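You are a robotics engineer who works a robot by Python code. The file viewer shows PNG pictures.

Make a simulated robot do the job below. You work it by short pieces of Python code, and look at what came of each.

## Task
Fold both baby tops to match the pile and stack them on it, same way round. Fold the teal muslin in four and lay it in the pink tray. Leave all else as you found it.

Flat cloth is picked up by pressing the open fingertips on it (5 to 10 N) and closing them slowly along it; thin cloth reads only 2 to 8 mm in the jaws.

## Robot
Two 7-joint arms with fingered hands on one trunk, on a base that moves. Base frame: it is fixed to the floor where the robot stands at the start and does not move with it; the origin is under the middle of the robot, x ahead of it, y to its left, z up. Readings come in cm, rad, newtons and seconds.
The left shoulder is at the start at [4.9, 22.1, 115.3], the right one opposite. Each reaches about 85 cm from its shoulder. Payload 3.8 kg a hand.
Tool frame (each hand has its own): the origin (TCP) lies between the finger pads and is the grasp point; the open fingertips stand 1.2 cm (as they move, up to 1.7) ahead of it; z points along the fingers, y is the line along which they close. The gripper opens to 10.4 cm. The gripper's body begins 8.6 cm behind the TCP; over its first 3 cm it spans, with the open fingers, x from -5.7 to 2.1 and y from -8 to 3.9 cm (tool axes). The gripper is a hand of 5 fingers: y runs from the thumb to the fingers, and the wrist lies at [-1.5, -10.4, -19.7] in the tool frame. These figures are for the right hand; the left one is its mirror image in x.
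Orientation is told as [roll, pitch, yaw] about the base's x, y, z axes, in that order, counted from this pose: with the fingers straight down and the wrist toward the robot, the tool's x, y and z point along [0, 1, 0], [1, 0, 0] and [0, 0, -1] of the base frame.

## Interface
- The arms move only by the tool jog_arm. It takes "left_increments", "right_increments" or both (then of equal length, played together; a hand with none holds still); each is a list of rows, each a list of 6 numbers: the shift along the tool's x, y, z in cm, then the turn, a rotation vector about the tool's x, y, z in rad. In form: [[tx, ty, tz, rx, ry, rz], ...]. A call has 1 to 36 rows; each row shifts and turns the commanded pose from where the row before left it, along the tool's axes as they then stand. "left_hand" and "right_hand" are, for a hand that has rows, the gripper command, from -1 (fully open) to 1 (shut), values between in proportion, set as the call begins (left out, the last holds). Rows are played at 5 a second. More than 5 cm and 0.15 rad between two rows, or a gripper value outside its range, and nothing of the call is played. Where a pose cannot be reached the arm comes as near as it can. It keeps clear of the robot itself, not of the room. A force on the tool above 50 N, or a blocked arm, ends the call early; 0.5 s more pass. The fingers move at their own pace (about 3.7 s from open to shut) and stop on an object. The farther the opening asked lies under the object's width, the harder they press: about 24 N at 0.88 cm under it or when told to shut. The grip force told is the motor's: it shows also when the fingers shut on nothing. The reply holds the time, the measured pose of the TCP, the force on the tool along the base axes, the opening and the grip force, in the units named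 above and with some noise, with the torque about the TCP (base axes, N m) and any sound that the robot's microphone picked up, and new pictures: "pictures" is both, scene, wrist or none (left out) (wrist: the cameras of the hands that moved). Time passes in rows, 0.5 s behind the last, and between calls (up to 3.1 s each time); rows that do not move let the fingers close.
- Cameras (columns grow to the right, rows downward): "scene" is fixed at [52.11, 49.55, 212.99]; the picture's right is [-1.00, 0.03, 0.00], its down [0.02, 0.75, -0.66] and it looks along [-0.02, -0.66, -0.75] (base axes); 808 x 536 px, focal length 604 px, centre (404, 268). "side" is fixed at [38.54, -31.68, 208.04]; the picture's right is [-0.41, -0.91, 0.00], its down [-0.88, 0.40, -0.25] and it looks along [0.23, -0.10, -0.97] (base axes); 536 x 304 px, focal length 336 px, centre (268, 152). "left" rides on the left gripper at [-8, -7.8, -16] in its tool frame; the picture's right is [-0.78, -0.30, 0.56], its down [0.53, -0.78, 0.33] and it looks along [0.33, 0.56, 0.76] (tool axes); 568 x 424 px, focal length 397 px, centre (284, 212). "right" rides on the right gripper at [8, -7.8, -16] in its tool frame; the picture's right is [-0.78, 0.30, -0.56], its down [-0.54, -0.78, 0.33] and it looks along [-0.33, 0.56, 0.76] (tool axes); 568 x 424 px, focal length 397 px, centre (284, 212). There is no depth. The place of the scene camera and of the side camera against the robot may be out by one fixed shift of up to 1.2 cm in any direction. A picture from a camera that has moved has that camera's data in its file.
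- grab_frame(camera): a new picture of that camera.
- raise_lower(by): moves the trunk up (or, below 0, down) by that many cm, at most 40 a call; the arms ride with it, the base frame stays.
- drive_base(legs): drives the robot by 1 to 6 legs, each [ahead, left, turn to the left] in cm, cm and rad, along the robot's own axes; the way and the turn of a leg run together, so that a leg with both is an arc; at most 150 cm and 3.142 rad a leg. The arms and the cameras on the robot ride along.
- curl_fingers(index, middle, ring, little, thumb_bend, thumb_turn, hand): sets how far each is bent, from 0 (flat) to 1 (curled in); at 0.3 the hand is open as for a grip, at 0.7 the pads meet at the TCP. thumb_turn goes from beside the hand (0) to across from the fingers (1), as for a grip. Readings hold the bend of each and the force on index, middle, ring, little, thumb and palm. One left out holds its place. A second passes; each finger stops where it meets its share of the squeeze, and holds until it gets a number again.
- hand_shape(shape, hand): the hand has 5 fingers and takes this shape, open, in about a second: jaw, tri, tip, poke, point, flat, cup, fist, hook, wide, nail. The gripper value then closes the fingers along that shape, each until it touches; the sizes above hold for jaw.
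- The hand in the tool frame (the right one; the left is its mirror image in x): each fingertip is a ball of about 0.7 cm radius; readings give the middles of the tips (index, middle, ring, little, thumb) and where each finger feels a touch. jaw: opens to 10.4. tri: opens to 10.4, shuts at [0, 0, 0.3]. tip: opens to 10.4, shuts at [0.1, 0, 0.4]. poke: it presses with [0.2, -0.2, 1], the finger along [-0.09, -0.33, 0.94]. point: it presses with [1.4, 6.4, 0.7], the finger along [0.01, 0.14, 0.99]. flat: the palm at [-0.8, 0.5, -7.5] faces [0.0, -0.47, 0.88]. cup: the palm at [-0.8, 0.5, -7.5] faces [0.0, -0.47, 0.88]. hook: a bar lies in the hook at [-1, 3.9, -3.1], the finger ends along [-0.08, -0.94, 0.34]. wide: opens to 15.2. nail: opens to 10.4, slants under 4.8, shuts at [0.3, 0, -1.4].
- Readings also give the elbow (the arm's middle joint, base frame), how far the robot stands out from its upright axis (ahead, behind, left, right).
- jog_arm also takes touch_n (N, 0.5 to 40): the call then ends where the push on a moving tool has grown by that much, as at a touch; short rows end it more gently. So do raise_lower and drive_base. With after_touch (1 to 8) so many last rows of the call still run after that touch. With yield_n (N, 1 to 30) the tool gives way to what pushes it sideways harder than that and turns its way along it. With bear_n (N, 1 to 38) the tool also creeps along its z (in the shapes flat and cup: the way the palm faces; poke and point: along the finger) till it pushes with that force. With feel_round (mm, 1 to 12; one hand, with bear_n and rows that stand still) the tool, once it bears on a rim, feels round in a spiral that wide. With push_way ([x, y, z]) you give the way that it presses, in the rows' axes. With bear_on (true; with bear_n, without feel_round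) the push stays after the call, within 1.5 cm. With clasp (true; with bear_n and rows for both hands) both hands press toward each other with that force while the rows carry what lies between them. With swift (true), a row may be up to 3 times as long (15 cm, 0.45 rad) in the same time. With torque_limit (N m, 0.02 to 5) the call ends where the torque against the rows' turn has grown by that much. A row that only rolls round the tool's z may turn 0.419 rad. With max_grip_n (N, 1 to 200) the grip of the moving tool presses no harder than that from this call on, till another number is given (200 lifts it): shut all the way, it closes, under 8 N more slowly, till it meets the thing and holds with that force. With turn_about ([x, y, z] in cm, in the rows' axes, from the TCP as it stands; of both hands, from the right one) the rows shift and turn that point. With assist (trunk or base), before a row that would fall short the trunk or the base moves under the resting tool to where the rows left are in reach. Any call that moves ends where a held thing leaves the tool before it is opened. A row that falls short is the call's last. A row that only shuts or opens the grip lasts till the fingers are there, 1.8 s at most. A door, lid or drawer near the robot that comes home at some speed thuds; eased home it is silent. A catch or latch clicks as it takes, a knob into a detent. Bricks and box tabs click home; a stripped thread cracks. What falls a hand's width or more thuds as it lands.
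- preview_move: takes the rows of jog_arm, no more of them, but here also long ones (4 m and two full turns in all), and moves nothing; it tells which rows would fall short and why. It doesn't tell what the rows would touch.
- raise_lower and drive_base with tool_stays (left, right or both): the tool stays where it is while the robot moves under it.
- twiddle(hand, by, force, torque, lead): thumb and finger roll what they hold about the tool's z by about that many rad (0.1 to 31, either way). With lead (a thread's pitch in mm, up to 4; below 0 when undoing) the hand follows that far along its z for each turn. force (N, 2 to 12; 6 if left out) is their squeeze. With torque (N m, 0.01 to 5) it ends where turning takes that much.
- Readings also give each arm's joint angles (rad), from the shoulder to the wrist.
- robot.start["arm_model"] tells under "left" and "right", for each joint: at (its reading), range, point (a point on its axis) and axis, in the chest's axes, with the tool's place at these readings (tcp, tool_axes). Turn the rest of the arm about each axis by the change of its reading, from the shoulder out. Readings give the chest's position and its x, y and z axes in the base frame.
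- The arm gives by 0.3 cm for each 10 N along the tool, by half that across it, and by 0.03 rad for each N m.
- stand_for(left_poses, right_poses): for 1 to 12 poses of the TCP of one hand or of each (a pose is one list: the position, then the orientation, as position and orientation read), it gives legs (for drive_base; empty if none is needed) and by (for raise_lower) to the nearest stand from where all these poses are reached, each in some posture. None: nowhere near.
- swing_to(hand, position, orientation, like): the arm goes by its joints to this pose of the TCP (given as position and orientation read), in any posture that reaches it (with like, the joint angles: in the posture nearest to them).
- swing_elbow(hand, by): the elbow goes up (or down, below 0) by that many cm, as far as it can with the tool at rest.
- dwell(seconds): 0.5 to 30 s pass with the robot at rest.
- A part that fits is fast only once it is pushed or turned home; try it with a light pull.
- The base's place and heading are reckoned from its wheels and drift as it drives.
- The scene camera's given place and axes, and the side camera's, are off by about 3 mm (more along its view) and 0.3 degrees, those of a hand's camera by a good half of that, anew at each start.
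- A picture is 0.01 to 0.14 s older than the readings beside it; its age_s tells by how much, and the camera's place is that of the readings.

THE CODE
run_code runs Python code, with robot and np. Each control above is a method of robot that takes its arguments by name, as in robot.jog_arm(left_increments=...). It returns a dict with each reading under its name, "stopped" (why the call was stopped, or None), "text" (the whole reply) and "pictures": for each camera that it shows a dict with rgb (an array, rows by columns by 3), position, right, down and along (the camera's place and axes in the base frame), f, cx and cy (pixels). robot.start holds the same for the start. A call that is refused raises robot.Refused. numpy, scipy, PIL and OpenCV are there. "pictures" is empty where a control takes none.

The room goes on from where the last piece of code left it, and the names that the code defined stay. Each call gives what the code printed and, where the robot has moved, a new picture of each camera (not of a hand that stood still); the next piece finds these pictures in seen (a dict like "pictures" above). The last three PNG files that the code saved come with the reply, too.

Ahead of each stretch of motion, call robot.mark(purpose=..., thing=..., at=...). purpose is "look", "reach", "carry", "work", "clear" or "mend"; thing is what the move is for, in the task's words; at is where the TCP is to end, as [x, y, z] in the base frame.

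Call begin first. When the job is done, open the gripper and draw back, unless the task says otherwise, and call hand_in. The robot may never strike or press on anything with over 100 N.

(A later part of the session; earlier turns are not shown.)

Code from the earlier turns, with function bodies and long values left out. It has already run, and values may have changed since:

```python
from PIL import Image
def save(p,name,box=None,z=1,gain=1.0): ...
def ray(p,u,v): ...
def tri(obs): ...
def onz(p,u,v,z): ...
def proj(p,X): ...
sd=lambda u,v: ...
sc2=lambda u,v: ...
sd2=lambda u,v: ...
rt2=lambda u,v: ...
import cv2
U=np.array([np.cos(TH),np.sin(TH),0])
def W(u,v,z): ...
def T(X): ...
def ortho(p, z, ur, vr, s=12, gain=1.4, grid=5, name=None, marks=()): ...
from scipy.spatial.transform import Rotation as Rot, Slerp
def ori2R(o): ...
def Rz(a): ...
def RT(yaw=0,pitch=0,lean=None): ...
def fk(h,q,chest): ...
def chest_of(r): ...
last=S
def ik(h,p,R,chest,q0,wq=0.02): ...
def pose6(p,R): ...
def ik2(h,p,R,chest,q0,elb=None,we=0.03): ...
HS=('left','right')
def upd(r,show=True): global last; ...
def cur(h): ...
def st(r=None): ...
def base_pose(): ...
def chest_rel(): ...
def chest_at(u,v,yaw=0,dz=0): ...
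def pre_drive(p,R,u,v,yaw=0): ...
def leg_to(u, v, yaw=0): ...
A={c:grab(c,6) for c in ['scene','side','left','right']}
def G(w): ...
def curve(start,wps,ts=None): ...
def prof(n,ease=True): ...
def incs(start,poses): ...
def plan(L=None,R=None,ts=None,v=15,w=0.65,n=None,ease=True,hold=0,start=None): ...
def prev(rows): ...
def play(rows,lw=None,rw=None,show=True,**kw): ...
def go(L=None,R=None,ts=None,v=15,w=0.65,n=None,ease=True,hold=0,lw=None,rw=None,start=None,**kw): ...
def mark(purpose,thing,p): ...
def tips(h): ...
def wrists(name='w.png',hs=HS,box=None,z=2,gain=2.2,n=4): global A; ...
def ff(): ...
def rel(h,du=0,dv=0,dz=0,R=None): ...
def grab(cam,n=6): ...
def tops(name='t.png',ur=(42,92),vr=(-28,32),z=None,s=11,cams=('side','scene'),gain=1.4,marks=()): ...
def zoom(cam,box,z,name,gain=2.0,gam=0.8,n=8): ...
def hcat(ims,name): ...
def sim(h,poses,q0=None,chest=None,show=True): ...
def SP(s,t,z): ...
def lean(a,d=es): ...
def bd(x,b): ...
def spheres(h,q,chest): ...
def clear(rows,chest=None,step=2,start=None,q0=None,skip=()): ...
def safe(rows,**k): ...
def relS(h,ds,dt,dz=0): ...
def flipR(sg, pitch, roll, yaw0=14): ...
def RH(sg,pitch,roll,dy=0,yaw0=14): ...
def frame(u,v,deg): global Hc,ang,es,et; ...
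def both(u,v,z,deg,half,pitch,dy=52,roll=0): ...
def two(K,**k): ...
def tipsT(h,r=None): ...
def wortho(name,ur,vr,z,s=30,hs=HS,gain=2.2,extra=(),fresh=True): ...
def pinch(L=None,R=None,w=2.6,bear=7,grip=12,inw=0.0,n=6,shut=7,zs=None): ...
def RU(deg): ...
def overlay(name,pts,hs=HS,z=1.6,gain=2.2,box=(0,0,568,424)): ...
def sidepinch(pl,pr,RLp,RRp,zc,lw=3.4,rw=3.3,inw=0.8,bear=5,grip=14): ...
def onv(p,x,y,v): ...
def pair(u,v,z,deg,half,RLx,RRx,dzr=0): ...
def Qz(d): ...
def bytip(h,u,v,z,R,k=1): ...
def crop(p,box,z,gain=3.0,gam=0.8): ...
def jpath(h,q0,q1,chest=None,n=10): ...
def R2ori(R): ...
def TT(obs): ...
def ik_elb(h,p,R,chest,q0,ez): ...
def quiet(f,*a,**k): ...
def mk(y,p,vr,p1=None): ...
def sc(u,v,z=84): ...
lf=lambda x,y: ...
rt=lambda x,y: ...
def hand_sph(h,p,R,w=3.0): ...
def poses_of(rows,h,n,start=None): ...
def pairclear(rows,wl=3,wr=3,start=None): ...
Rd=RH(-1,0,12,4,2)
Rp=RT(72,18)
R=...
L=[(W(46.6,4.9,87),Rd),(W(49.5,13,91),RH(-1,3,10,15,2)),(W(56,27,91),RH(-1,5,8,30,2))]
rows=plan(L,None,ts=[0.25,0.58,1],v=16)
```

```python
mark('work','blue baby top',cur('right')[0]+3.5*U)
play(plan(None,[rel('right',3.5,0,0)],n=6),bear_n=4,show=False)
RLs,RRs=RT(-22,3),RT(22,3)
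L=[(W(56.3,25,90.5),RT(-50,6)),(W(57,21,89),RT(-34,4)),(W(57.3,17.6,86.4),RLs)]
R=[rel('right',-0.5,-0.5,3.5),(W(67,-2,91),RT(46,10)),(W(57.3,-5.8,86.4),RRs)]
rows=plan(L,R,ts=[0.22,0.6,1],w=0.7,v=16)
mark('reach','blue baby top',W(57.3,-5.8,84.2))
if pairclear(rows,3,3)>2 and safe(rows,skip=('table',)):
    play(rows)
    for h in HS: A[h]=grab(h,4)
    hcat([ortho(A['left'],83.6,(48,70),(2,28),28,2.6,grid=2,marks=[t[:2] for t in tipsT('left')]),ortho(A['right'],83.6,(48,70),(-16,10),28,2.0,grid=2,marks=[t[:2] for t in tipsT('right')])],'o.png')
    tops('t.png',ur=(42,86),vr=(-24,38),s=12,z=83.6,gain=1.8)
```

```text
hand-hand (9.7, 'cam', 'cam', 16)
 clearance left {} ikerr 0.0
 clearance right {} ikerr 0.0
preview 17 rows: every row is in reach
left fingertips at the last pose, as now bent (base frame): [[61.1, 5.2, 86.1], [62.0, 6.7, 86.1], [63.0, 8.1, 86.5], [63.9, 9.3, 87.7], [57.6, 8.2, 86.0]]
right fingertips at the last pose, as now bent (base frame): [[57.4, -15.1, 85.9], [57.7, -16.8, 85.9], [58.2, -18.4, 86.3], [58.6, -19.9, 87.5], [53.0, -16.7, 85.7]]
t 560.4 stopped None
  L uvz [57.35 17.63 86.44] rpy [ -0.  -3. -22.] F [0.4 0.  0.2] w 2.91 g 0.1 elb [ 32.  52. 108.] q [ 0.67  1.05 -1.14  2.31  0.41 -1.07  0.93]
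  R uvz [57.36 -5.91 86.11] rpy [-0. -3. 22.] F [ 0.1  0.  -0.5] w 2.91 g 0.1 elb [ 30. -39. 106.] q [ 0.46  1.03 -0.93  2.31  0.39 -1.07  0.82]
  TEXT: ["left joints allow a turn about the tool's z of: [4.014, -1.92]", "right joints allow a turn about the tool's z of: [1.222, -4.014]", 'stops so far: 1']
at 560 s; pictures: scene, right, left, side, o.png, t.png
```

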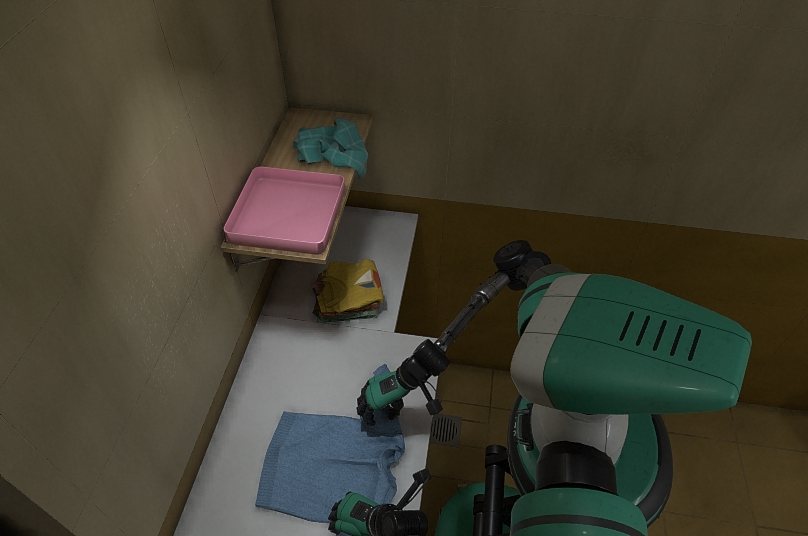

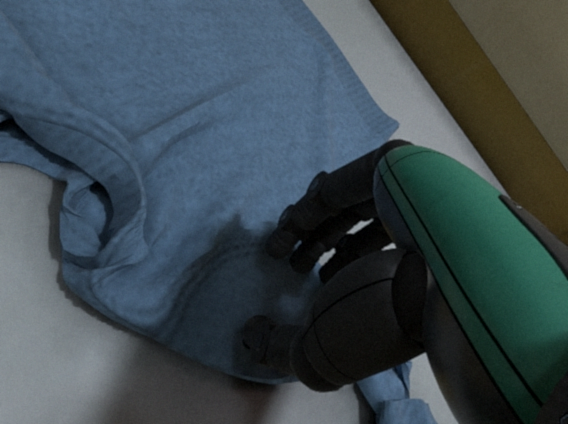

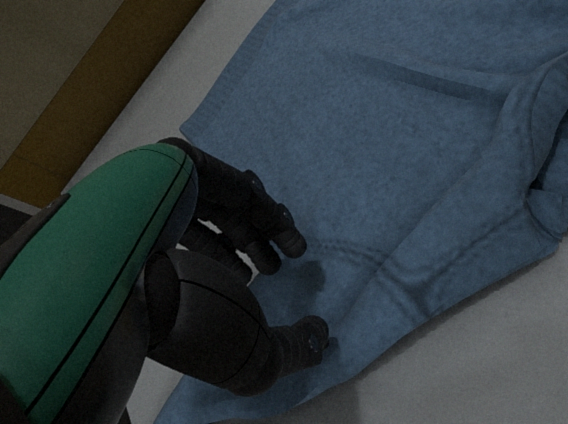

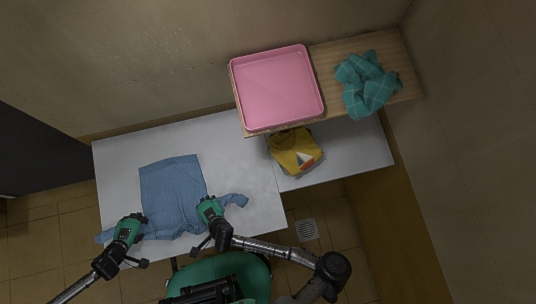

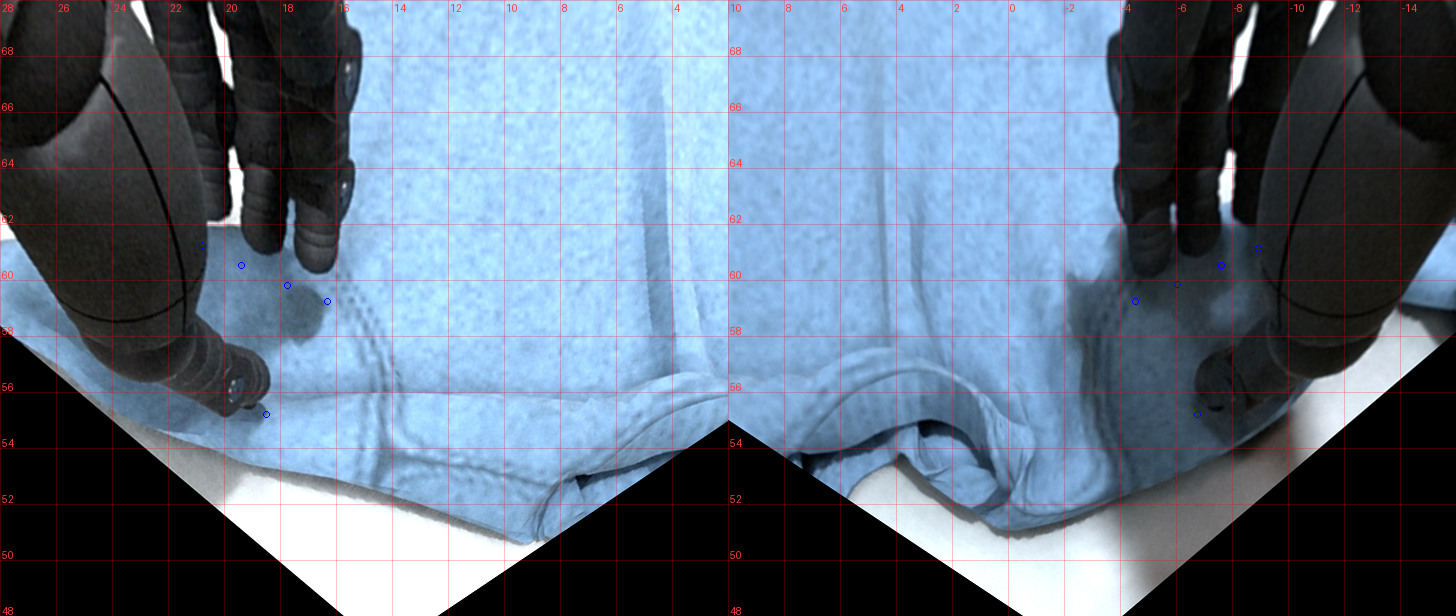

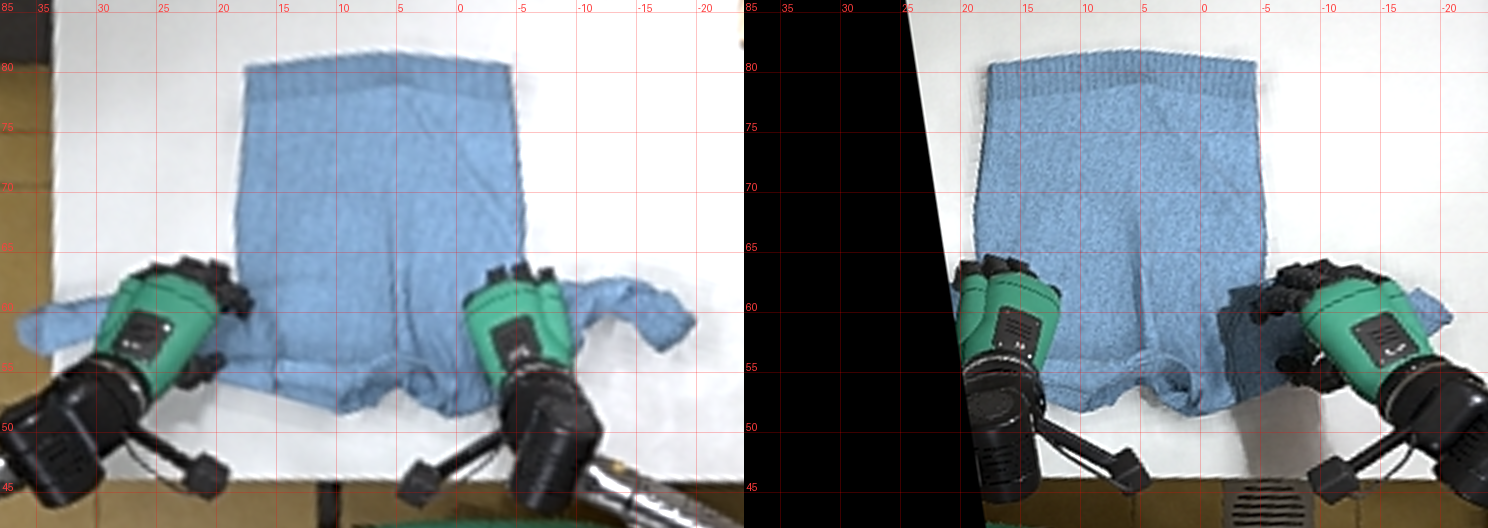

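```python
mark('work','blue baby top',W(57,-7.9,84))
play(plan([(W(57.3,17.6,84.3),RLs)],[(W(57.3,-5.9,84.3),RRs)],n=4,hold=2),bear_n=3,show=False)
print([(T(cur(h)[0]),last[h+'_wrist_force']) for h in HS])
play(plan([rel('left',-0.2,2.0,0,RT(-16,3))],[rel('right',-0.2,-2.0,0,RT(16,3))],n=7),bear_n=3)
play(plan([rel('left',0,0.5,4)],[rel('right',0,-0.3,4)],n=4),show=False)
for h in HS: A[h]=grab(h,4)
hcat([ortho(A['left'],83.6,(48,70),(2,28),28,2.6,grid=2,marks=[t[:2] for t in tipsT('left')]),ortho(A['right'],83.6,(48,70),(-16,10),28,2.0,grid=2,marks=[t[:2] for t in tipsT('right')])],'o.png')
tops('t.png',ur=(42,86),vr=(-24,38),s=12,z=83.6,gain=1.8)
```

```text
[(array([57.23, 17.5 , 84.07]), [-0.2, 0.7, 4.2]), (array([57.31, -5.86, 84.19]), [-0.3, -0.6, 2.6])]
t 563.9 stopped None
  L uvz [57.   19.47 84.09] rpy [ -0.  -3. -16.] F [ 0.3 -0.6  3.3] w 2.94 g 0.0 elb [ 31.  53. 108.] q [ 0.59  1.06 -1.13  2.29  0.3  -1.07  1.04]
  R uvz [57.12 -7.81 84.16] rpy [ 0. -3. 16.] F [0.2 1.1 3.7] w 3.07 g 0.1 elb [ 29. -40. 106.] q [ 0.39  1.04 -0.92  2.29  0.31 -1.07  0.92]
  TEXT: ["left joints allow a turn about the tool's z of: [4.014, -1.571]", "right joints allow a turn about the tool's z of: [1.222, -4.014]", 'stops so far: 1']
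at 565 s; pictures: scene, right, left, side, o.png, t.png
```

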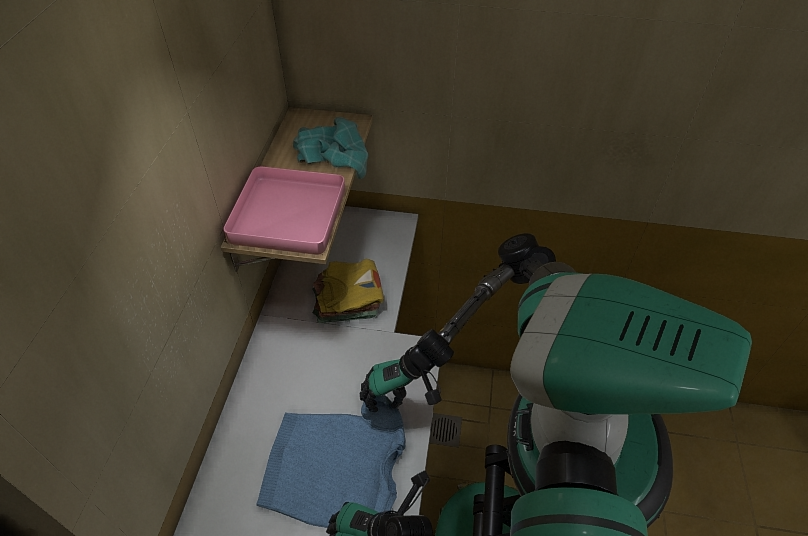

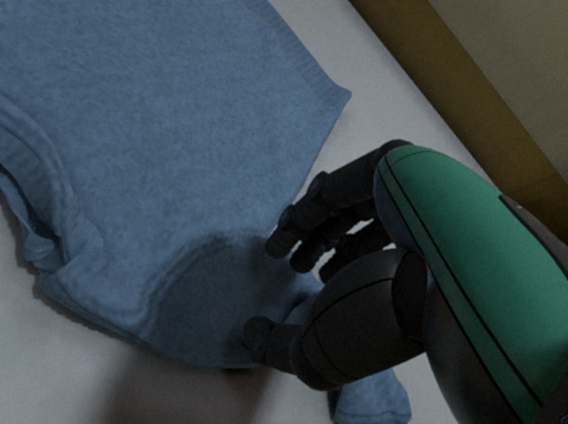

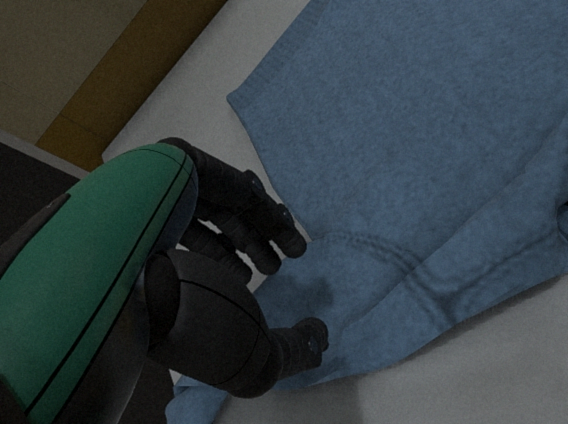

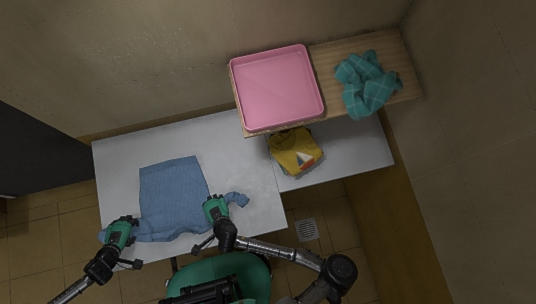

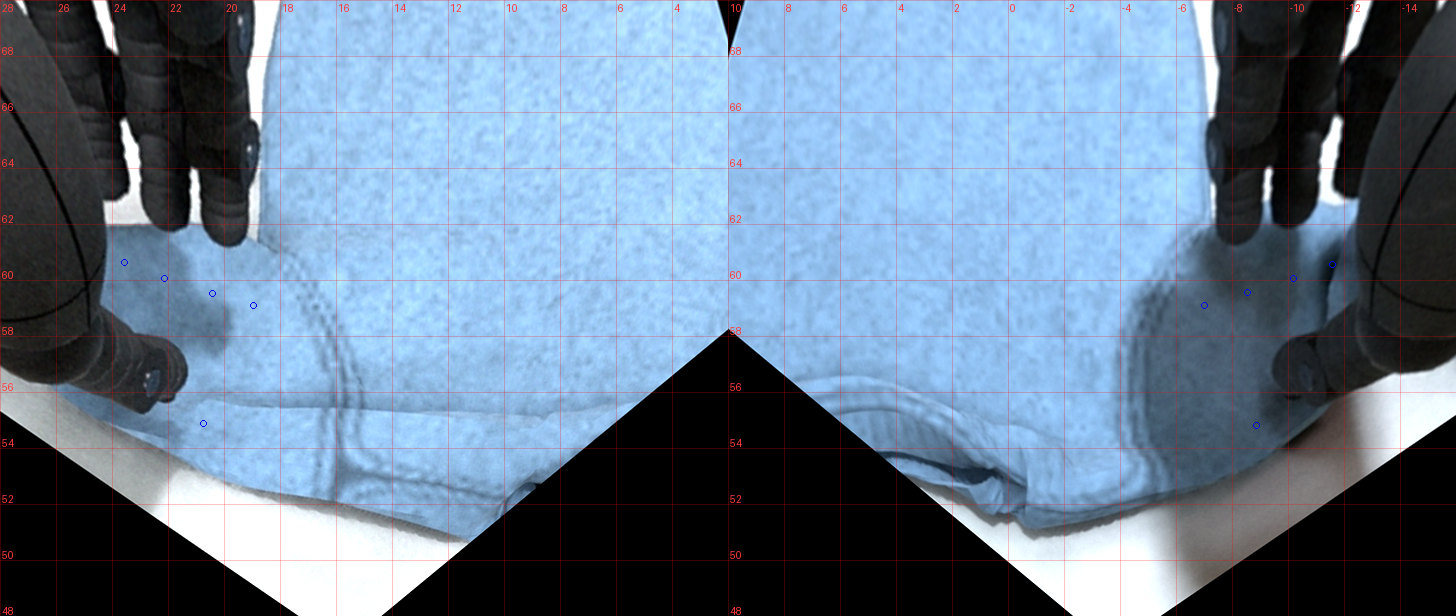

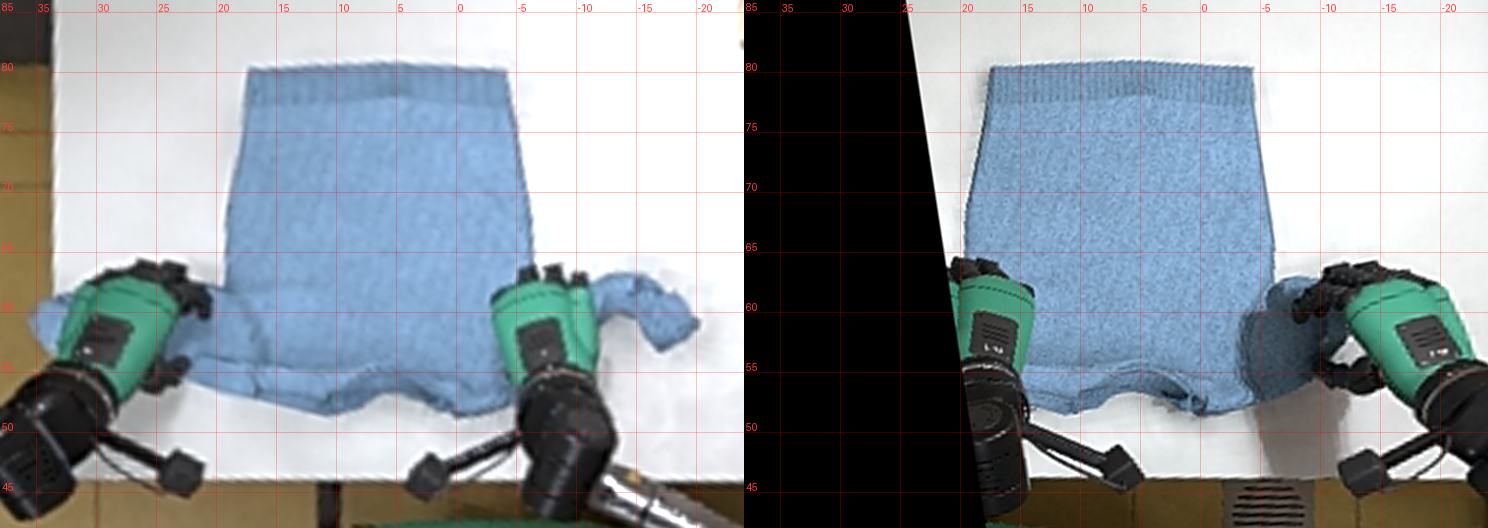

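```python
A['scene']=grab('scene',16);A['side']=grab('side',16)
def hp(im,k=1.8):
    a=np.asarray(im).astype(float);b=cv2.GaussianBlur(a,(0,0),25);return Image.fromarray(np.clip(b+k*(a-b),0,255).astype(np.uint8))
hp(ortho(A['scene'],83.8,(46,62),(-8,20),50,1.8,grid=2)).save('o.png')
hcat([hp(crop(grab('left',8),(368,120,568,340),3.6,gain=2.6,gam=1)),hp(crop(grab('right',8),(0,90,200,350),3.6,gain=1.8,gam=1))],'w.png')
```

```text
at 565 s; pictures: o.png, w.png
```

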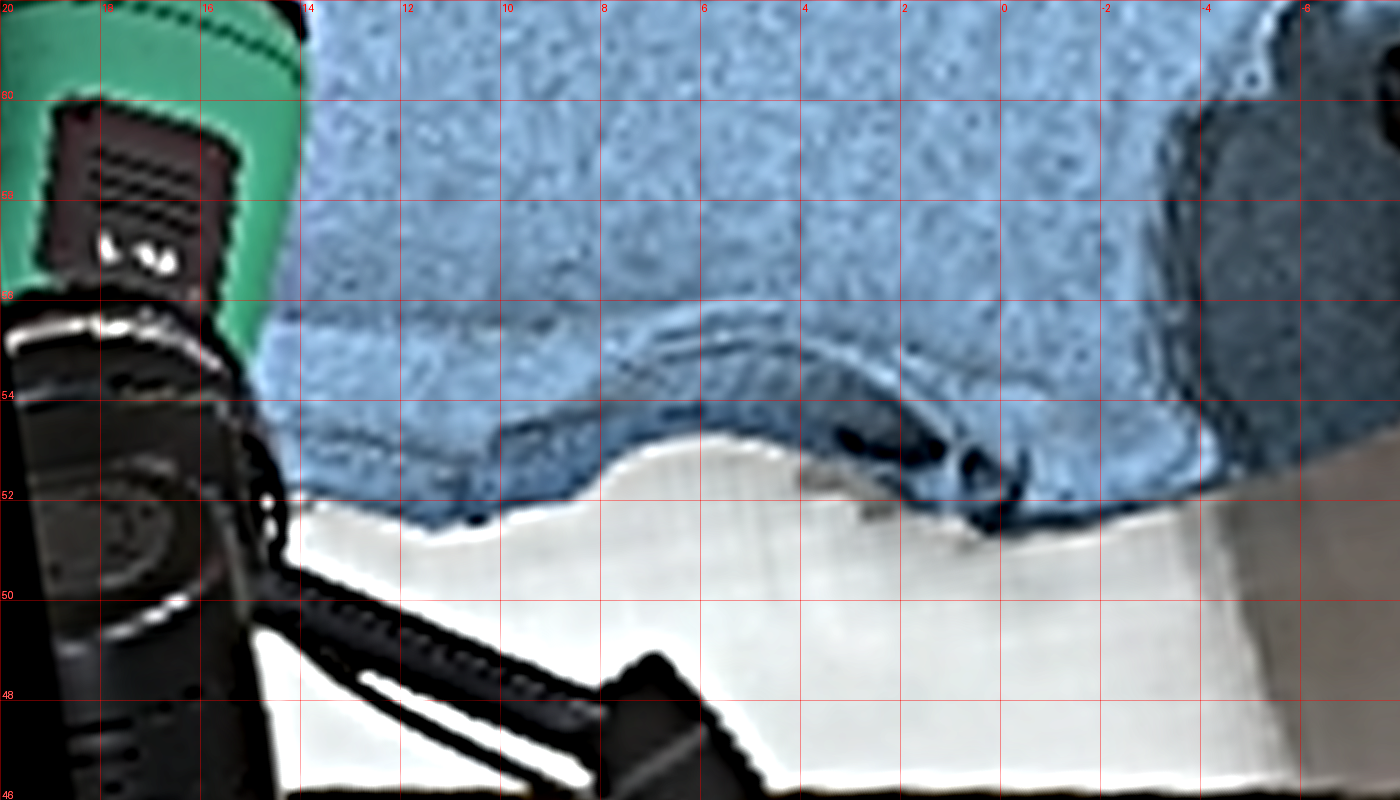

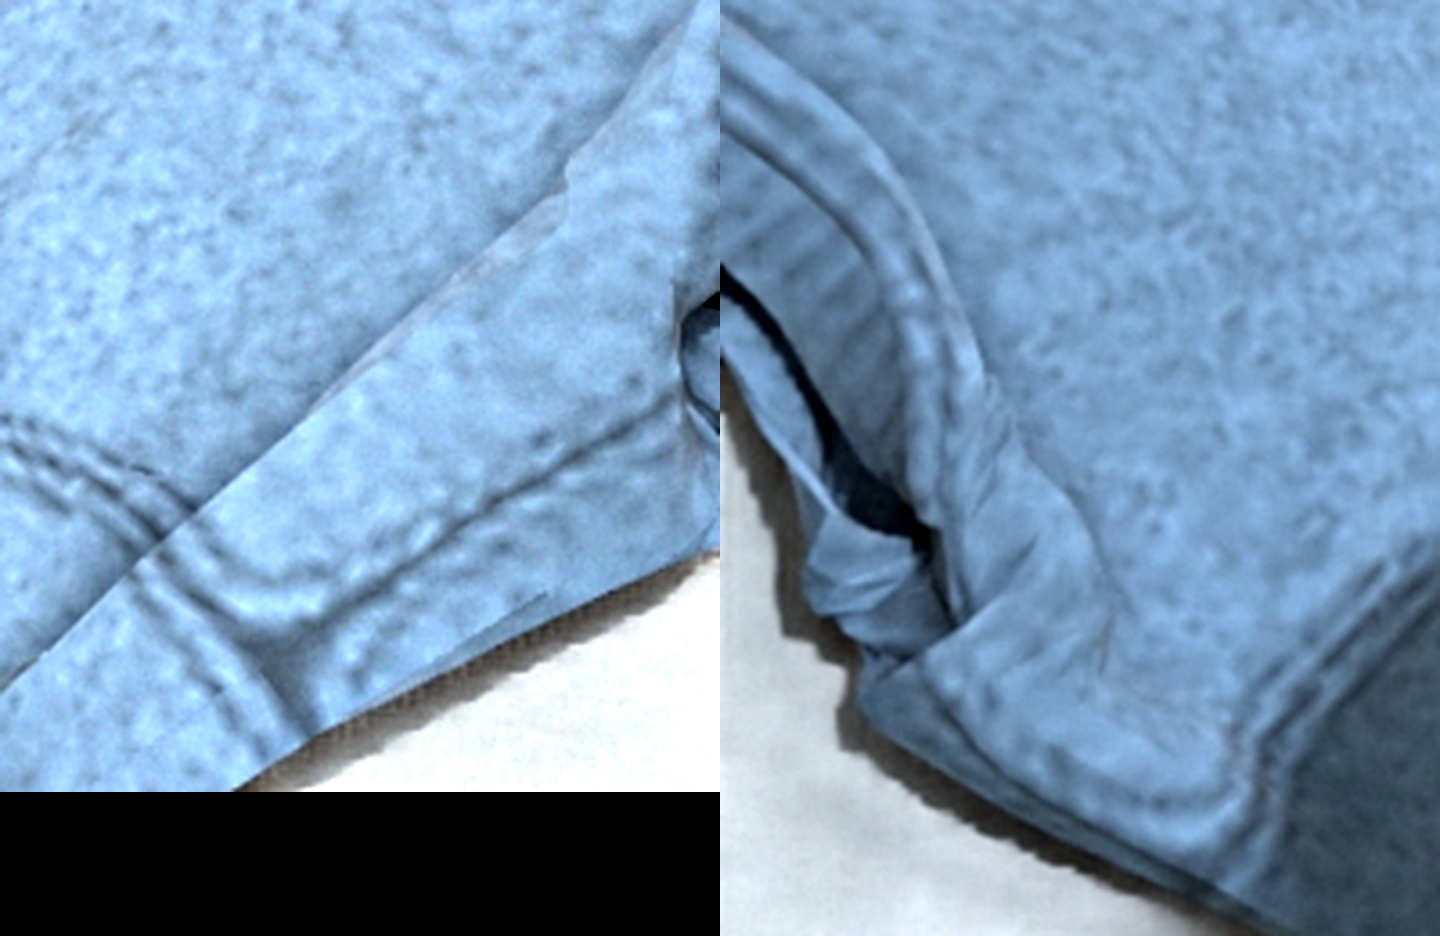

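```python
Rpl=RT(-72,18);Rdr=RH(1,0,12,4,0)
L=[(W(62,18,90),RT(-38,9)),(W(70,9,90),RT(-64,16)),(W(71,6,86.4),Rpl)]
R=[(W(56,-5,89),RH(1,2,4,48,0)),(W(55,2,89),RH(1,1,10,14,0)),(W(54.7,5.7,86.8),Rdr)]
rows=plan(L,R,ts=[0.36,0.76,1],w=0.72,v=16)
mark('reach','blue baby top',W(54.7,5.7,84.4))
print(len(rows['left']))
if pairclear(rows,3,5)>2 and safe(rows,skip=('table',)):
    play(rows,rw=5,show=False)
    play(plan([(W(71,6,85.0),Rpl)],None,n=3,hold=3),bear_n=6,bear_on=True)
    A['right']=grab('right',8)
    hp(ortho(A['right'],84.2,(47,62),(-4,16),52,2.0,grid=2,marks=[t[:2] for t in tipsT('right')]),1.5).save('o.png')
    print(tipsT('right'))
```

```text
15
 hand-hand (5.5, 'cam', 'kn', 14)
 clearance left {} ikerr 0.0
 clearance right {} ikerr 0.0
preview 15 rows: every row is in reach
left fingertips at the last pose, as now bent (base frame): [[70.6, -9.2, 86.7], [72.3, -9.0, 86.7], [74.0, -8.7, 87.1], [75.5, -8.3, 88.3], [70.7, -4.9, 85.4]]
right fingertips at the last pose, as now bent (base frame): [[54.9, -2.0, 86.3], [56.5, -2.4, 86.7], [58.1, -2.7, 87.4], [59.3, -2.8, 88.9], [54.3, -6.6, 86.5]]
t 570.4 stopped None
  L uvz [71.15  5.75 84.46] rpy [  0. -18. -72.] F [0.7 1.  6. ] w 2.88 g 0.0 elb [ 42.  42. 105.] q [ 0.92  0.56 -1.15  1.4   1.66 -0.69 -0.88]
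  R uvz [54.66  5.71 86.77] rpy [-12.  -1.  86.] F [ 0.  -0.3 -0.7] w 4.71 g 0.0 elb [ 37. -34. 105.] q [ 0.79  0.79 -1.18  2.14  0.98 -0.96 -0.38]
  TEXT: ["left joints allow a turn about the tool's z of: [1.396, -0.175]", 'stops so far: 1']
[array([54.36,  8.99, 86.31]), array([55.99,  8.76, 86.65]), array([57.66,  8.8 , 87.41]), array([58.78,  8.81, 88.91]), array([54.49,  2.48, 86.45])]
at 570 s; pictures: scene, right, left, side, o.png
```

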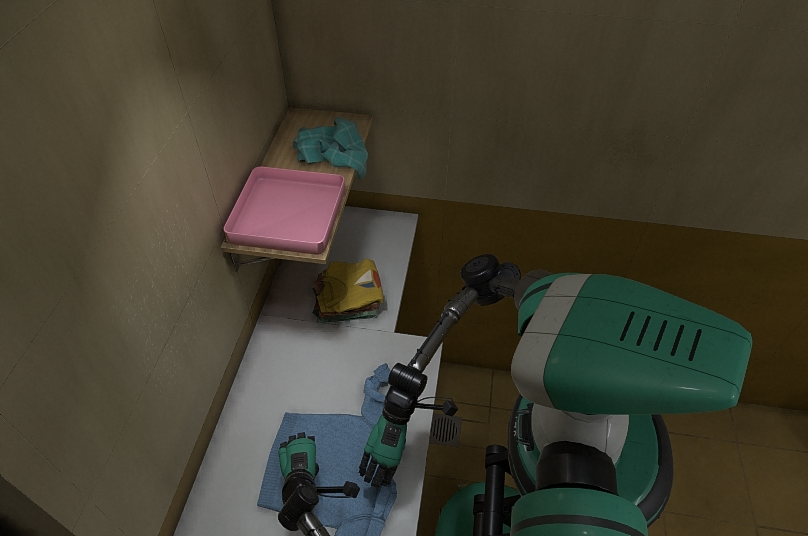

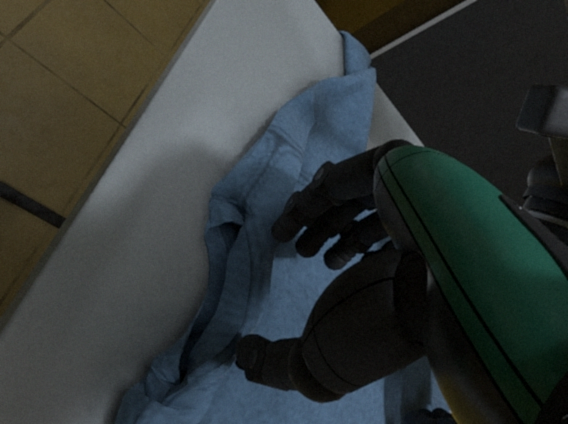

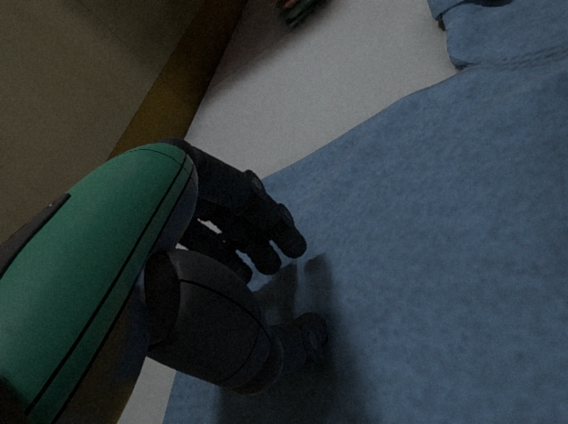

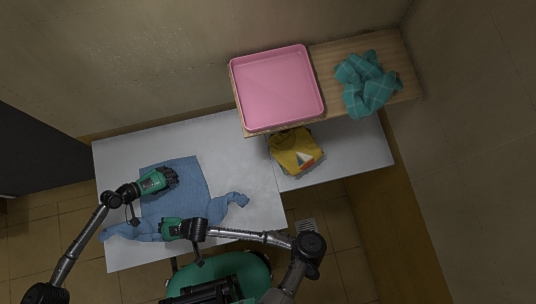

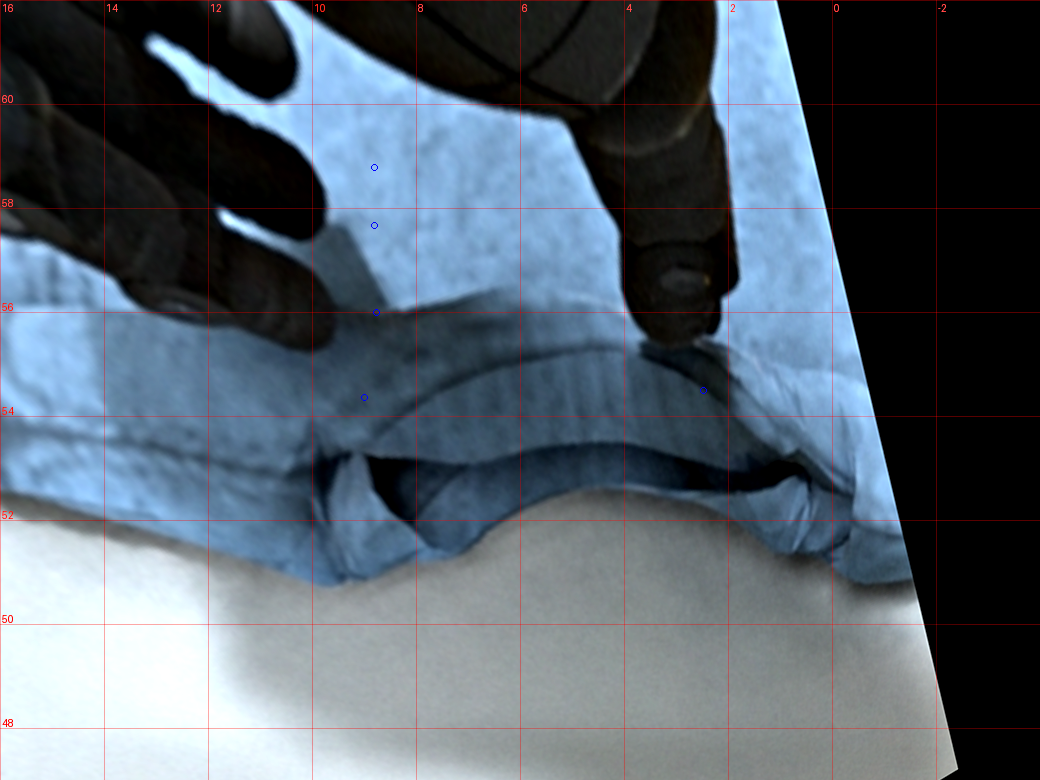

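```python
mark('work','blue baby top',W(50.3,6,84.3))
play(plan(None,[(W(54.7,6.1,84.9),Rdr)],n=4),show=False)
play(plan(None,[(W(54.7,6.1,84.6),Rdr)],n=1,hold=3),bear_n=1.8,show=False)
print(T(cur('right')[0]),last['right_wrist_force'])
play(plan(None,[rel('right',-4.4,0,-0.15)],n=8))
play(plan(None,[rel('right',-0.3,0.3,1.5),rel('right',2,5,5.5)],n=6),show=False)
A['right']=grab('right',8);A['scene']=grab('scene',10)
hcat([hp(ortho(A['right'],83.7,(45,60),(-4,20),32,2.0,grid=2),1.5),hp(ortho(A['scene'],83.7,(45,60),(-6,20),32,1.8,grid=2),1.5)],'o.png')
tops('t.png',ur=(42,86),vr=(-24,38),s=12,z=83.6,gain=1.8)
```

```text
[54.7   6.09 84.34] [0.2, 0.0, 0.3]
t 575.1 stopped None
  L uvz [71.1   5.67 84.54] rpy [  0. -18. -72.] F [ 0.2 -0.5  6.9] w 3.01 g 0.2 elb [ 42.  42. 105.] q [ 0.92  0.56 -1.15  1.4   1.66 -0.69 -0.87]
  R uvz [50.37  6.13 84.25] rpy [-12.  -1.  86.] F [ 1.5 -0.4  1.2] w 4.96 g 0.0 elb [ 35. -35. 104.] q [ 0.68  0.82 -1.22  2.22  0.81 -0.92 -0.3 ]
  TEXT: ["right joints allow a turn about the tool's z of: [2.269, -3.84]", 'stops so far: 1']
at 577 s; pictures: scene, right, side, o.png, t.png
```

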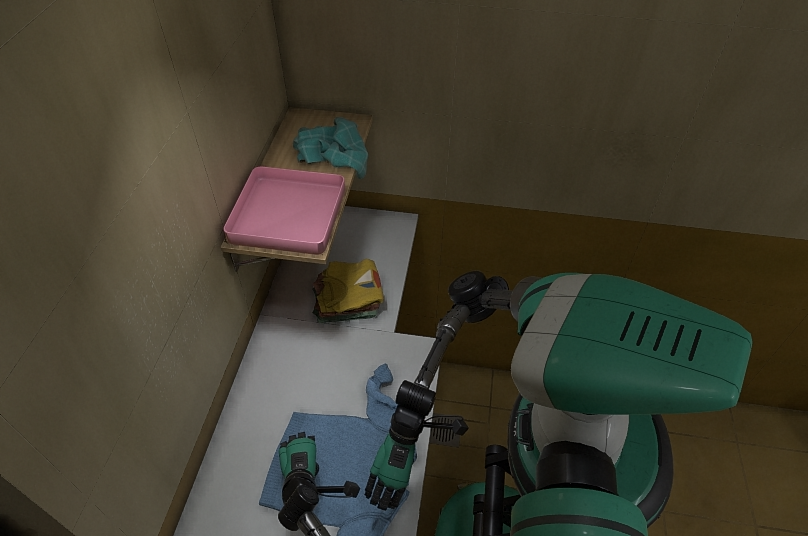

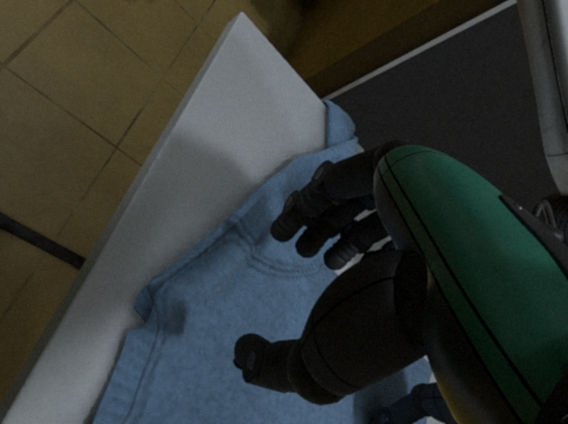

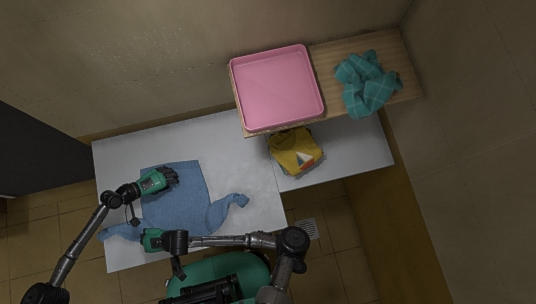

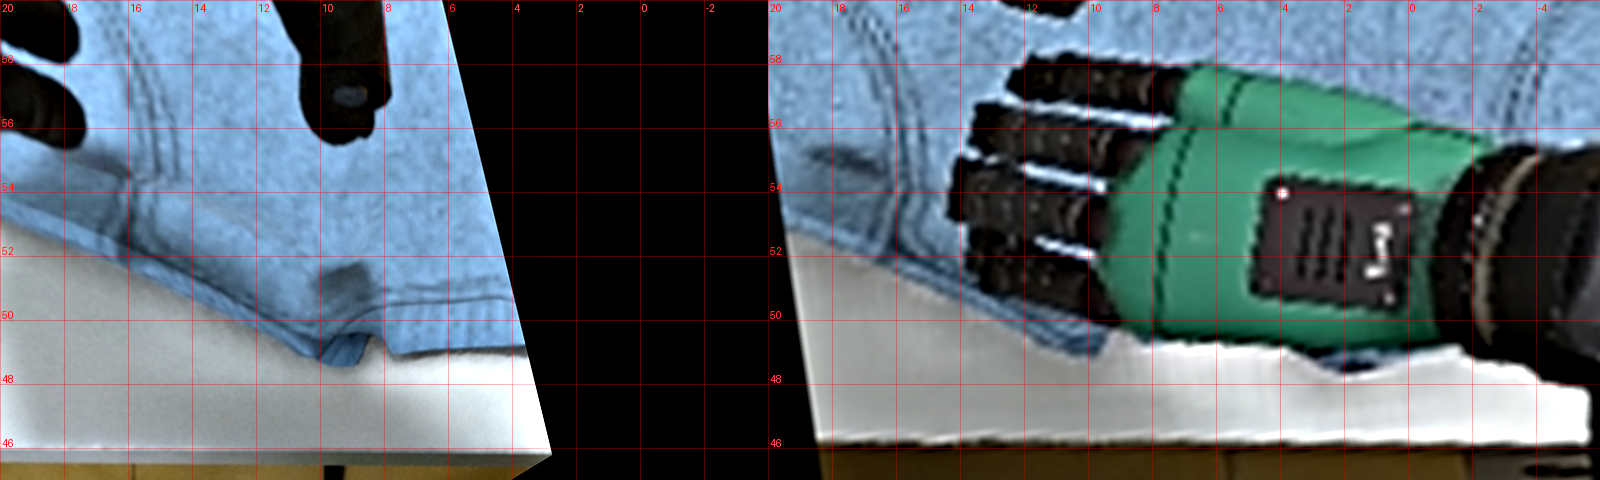

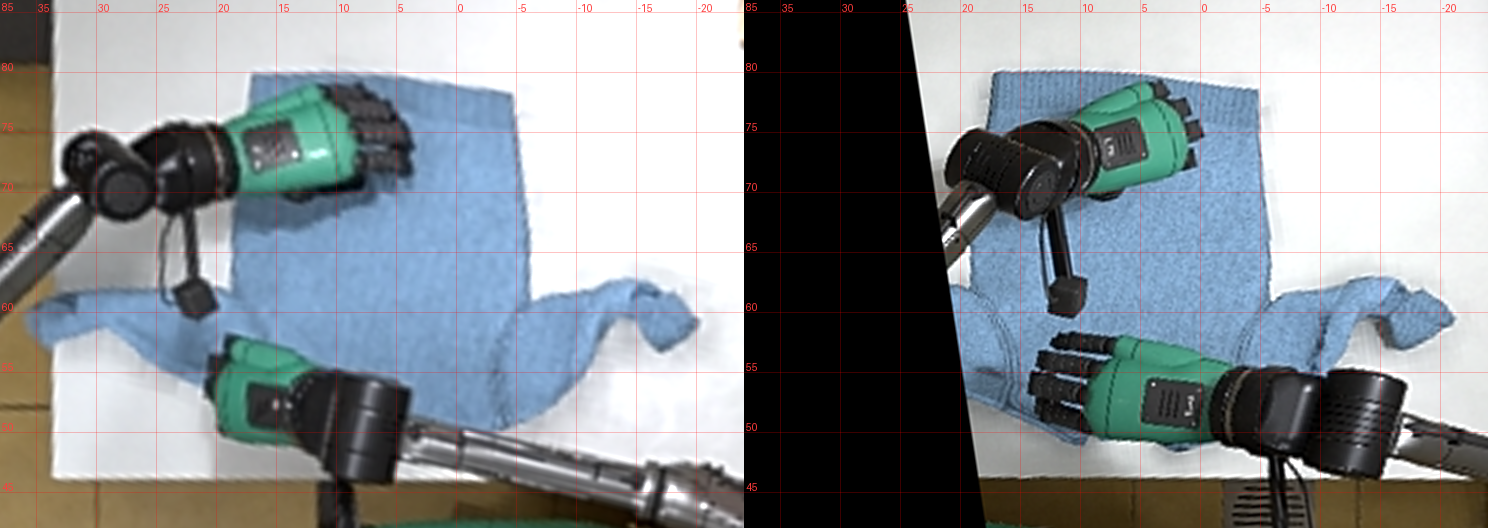

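```python
RLh=RH(-1,6,-6,14,0);RRc=RH(1,0,10,18,0)
def foldplan(sg,hem0,hem1,sl0,sl1,Rh,Rs,Rs1,zh=85.7,zs=86.4,start=None,n=None):
    # sg=-1: left side (left hand at hem), sg=+1: right side
    H=[];S=[];ts=[0.22,0.48,0.76,1]
    rh=abs(hem0[1]-hem1[1])/2;rs=abs(sl0[1]-sl1[1])/2
    for t,a in zip(ts,(42,90,138,180)):
        a=np.radians(a);k=(1-np.cos(a))/2
        H.append((W(hem0[0]+(hem1[0]-hem0[0])*k,hem0[1]+(hem1[1]-hem0[1])*k,84+(zh-84)*k+0.8*rh*np.sin(a)),RU(sg*46*t**1.3)@Rh))
        S.append((W(sl0[0]+(sl1[0]-sl0[0])*k,sl0[1]+(sl1[1]-sl0[1])*k,84+(zs-84)*k+0.72*rs*np.sin(a)),Rot.from_rotvec(t**1.5*Rot.from_matrix(Rs1@Rs.T).as_rotvec()).as_matrix()@Rs))
    L,R=(H,S) if sg<0 else (S,H)
    return plan(L,R,ts=ts,v=13,w=0.6,start=start,n=n),H,S
s0={'left':(W(77,16.3,84),RLh),'right':(W(58.7,26.4,84),RRc)}
RRc1=RH(1,38,8,0,0)
rowsF,H,S=foldplan(-1,(77,16.3),(77,7.9),(58.7,26.4),(58.4,1.0),RLh,RRc,RRc1,start=s0)
print(len(rowsF['left']),T(H[-1][1][:,2]));pairclear(rowsF,0,0,start=s0)
qL=sim('left',[s0['left']]+H);qR=sim('right',[s0['right']]+S)
L=[rel('left',0.3,0.6,3),(W(75.5,13,89.5),RH(-1,10,-3,15,0)),(W(77,16.4,87.3),RLh)]
R=[(W(53.5,15,90),RH(1,0,11,8,0)),(W(56.5,22.5,89.8),RH(1,0,10,14,0)),(W(58.7,26.4,87.5),RRc)]
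rows=plan(L,R,ts=[0.3,0.68,1],v=14)
print(len(rows['left']));pairclear(rows,3,4);safe(rows,skip=('table',))
```

```text
20 [-0.08 -0.78 -0.62]
 hand-hand (3.4, 'cam', 'kn', 5)
[77. 16. 84.] q [ 1.05  0.37 -0.92  0.85  1.6  -1.2  -1.13] err 0.0 elb [ 46.  37. 107.] wr [ 77.  29. 103.]
[77. 15. 86.] q [ 1.02  0.38 -0.83  0.88  1.65 -1.23 -1.15] err 0.0 elb [ 46.  37. 107.] wr [ 77.  30. 104.]
[77. 12. 88.] q [ 0.97  0.31 -0.68  0.83  1.72 -1.25 -1.23] err 0.0 elb [ 45.  36. 106.] wr [ 77.  30. 102.]
[77.  9. 88.] q [ 0.95  0.16 -0.48  0.59  1.79 -1.32 -1.46] err 0.0 elb [ 46.  32. 105.] wr [77. 29. 97.]
[77.  8. 86.] q [ 1.02  0.03 -0.09  0.19  1.66 -1.43 -1.76] err 1.37 elb [ 47.  29. 107.] wr [76. 30. 91.]
[59. 26. 84.] q [ 0.96  0.1  -1.4   1.54  0.64 -0.94  0.13] err 0.0 elb [ 45. -16. 103.] wr [ 53.  16. 103.]
[59. 23. 90.] q [ 1.04  0.26 -1.35  1.77  0.77 -0.97  0.11] err 0.0 elb [ 46. -20. 106.] wr [ 54.  11. 109.]
[59. 14. 94.] q [ 0.89  0.61 -1.12  2.03  1.05 -0.88 -0.22] err 0.0 elb [ 41. -30. 105.] wr [ 55.  -1. 111.]
[58.  4. 92.] q [ 0.38  0.73 -0.59  2.01  1.55 -0.93 -0.99] err 0.0 elb [ 31. -34. 101.] wr [ 56. -14. 105.]
[58.  1. 86.] q [ 0.19  0.54 -0.35  1.7   1.82 -1.2  -1.56] err 0.0 elb [ 27. -30.  97.] wr [ 59. -19.  96.]
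13
 hand-hand (-0.1, 'cam', 'kn', 3)
 clearance left {} ikerr 0.0
 clearance right {} ikerr 0.0
preview 13 rows: every row is in reach
left fingertips at the last pose, as now bent (base frame): [[78.2, 0.1, 86.8], [79.9, 0.2, 86.6], [81.6, 0.2, 86.8], [83.2, 0.2, 87.9], [78.5, 4.6, 86.4]]
right fingertips at the last pose, as now bent (base frame): [[63.6, 18.5, 87.2], [65.1, 17.7, 87.5], [66.6, 17.0, 88.1], [67.7, 16.4, 89.6], [61.0, 12.5, 87.0]]
at 577 s; pictures: scene, side
```

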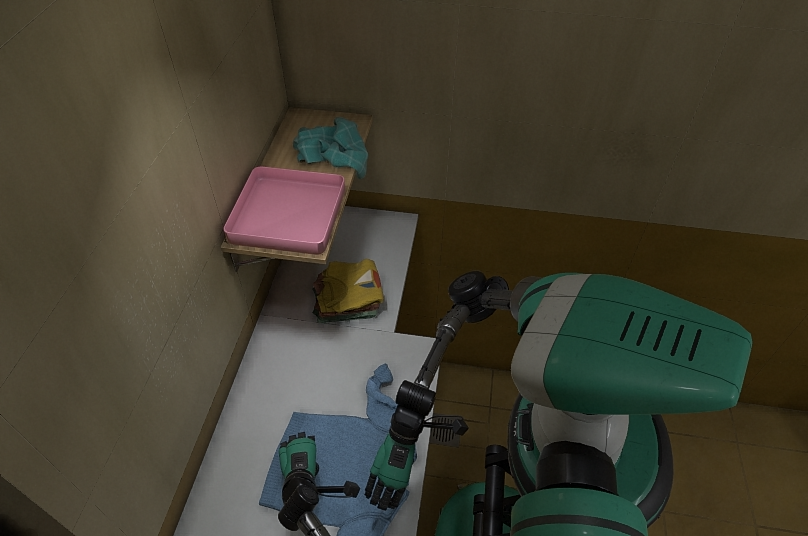

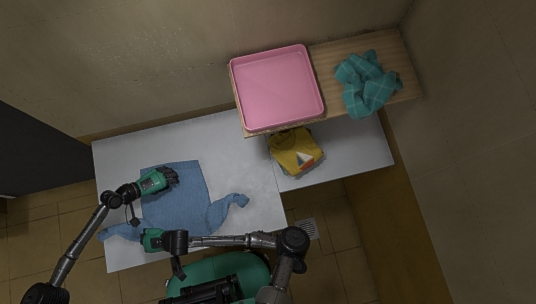

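```python
def foldplan(sg,hem0,hem1,sl0,sl1,Rh,Rs,Rs1,zh=85.7,zs=86.4,start=None,n=None,turn=48):
    H=[];S=[];ts=[0.22,0.48,0.76,1]
    rh=abs(hem0[1]-hem1[1])/2;rs=abs(sl0[1]-sl1[1])/2
    for t,a in zip(ts,(42,90,138,180)):
        a=np.radians(a);k=(1-np.cos(a))/2
        H.append((W(hem0[0]+(hem1[0]-hem0[0])*k,hem0[1]+(hem1[1]-hem0[1])*k,84+(zh-84)*k+0.8*rh*np.sin(a)),RU(-sg*turn*t**1.1)@Rh))
        S.append((W(sl0[0]+(sl1[0]-sl0[0])*k,sl0[1]+(sl1[1]-sl0[1])*k,84+(zs-84)*k+0.72*rs*np.sin(a)),Rot.from_rotvec(t**1.5*Rot.from_matrix(Rs1@Rs.T).as_rotvec()).as_matrix()@Rs))
    L,R=(H,S) if sg<0 else (S,H)
    return plan(L,R,ts=ts,v=15,w=0.6,start=start,n=n),H,S
RLh=RH(-1,6,-5,17,0)
s0={'left':(W(77,16.3,84),RLh),'right':(W(58.7,26.4,84),RRc)}
rowsF,H,S=foldplan(-1,(77,16.3),(77,7.9),(58.7,26.4),(58.4,1.0),RLh,RRc,RRc1,start=s0)
print(len(rowsF['left']),T(H[-1][1][:,2]));pairclear(rowsF,0,0,start=s0)
qL=sim('left',[s0['left']]+H)
L=[rel('left',1.0,0.6,3),(W(76.5,12,89.5),RH(-1,9,-4,17,0)),(W(77,16.4,87.3),RLh)]
R=[(W(51.3,12,89.2),RH(1,0,12,5,0)),(W(54,20,89.3),RH(1,0,11,12,0)),(W(58.7,26.4,87.5),RRc)]
rows=plan(L,R,ts=[0.28,0.64,1],v=14)
mark('reach','blue baby top',W(58.7,26.4,84))
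if pairclear(rows,3,4)>1.5 and safe(rows,skip=('table',)):
    play(rows,lw=2.8,rw=3.2)
    for h in HS: A[h]=grab(h,4)
    hcat([ortho(A['left'],83.4,(66,84),(4,24),32,2.6,grid=2,marks=[t[:2] for t in tipsT('left')]),ortho(A['right'],83.5,(50,68),(14,38),32,2.0,grid=2,marks=[t[:2] for t in tipsT('right')])],'o.png')
```

```text
18 [-0.06  0.67 -0.74]
 hand-hand (3.0, 'cam', 'kn', 8)
[77. 16. 84.] q [ 1.02  0.41 -0.91  0.94  1.57 -1.15 -1.05] err 0.0 elb [ 45.  38. 107.] wr [ 76.  29. 103.]
[77. 15. 86.] q [ 1.14  0.42 -1.09  1.03  1.49 -1.16 -0.85] err 0.0 elb [ 47.  38. 109.] wr [ 76.  24. 107.]
[77. 12. 88.] q [ 1.29  0.31 -1.29  1.    1.4  -1.21 -0.65] err 0.0 elb [ 49.  35. 113.] wr [ 76.  17. 110.]
[77.  9. 88.] q [ 1.38  0.06 -1.43  0.78  1.28 -1.3  -0.57] err 0.0 elb [ 50.  27. 114.] wr [ 76.   8. 110.]
[77.  8. 86.] q [ 1.36 -0.32 -1.37  0.22  1.05 -1.32 -0.71] err 0.12 elb [ 48.  17. 115.] wr [ 76.   2. 107.]
 hand-hand (1.0, 'cam', 'kn', 0)
at 577 s; pictures: none, as the robot has not moved
```

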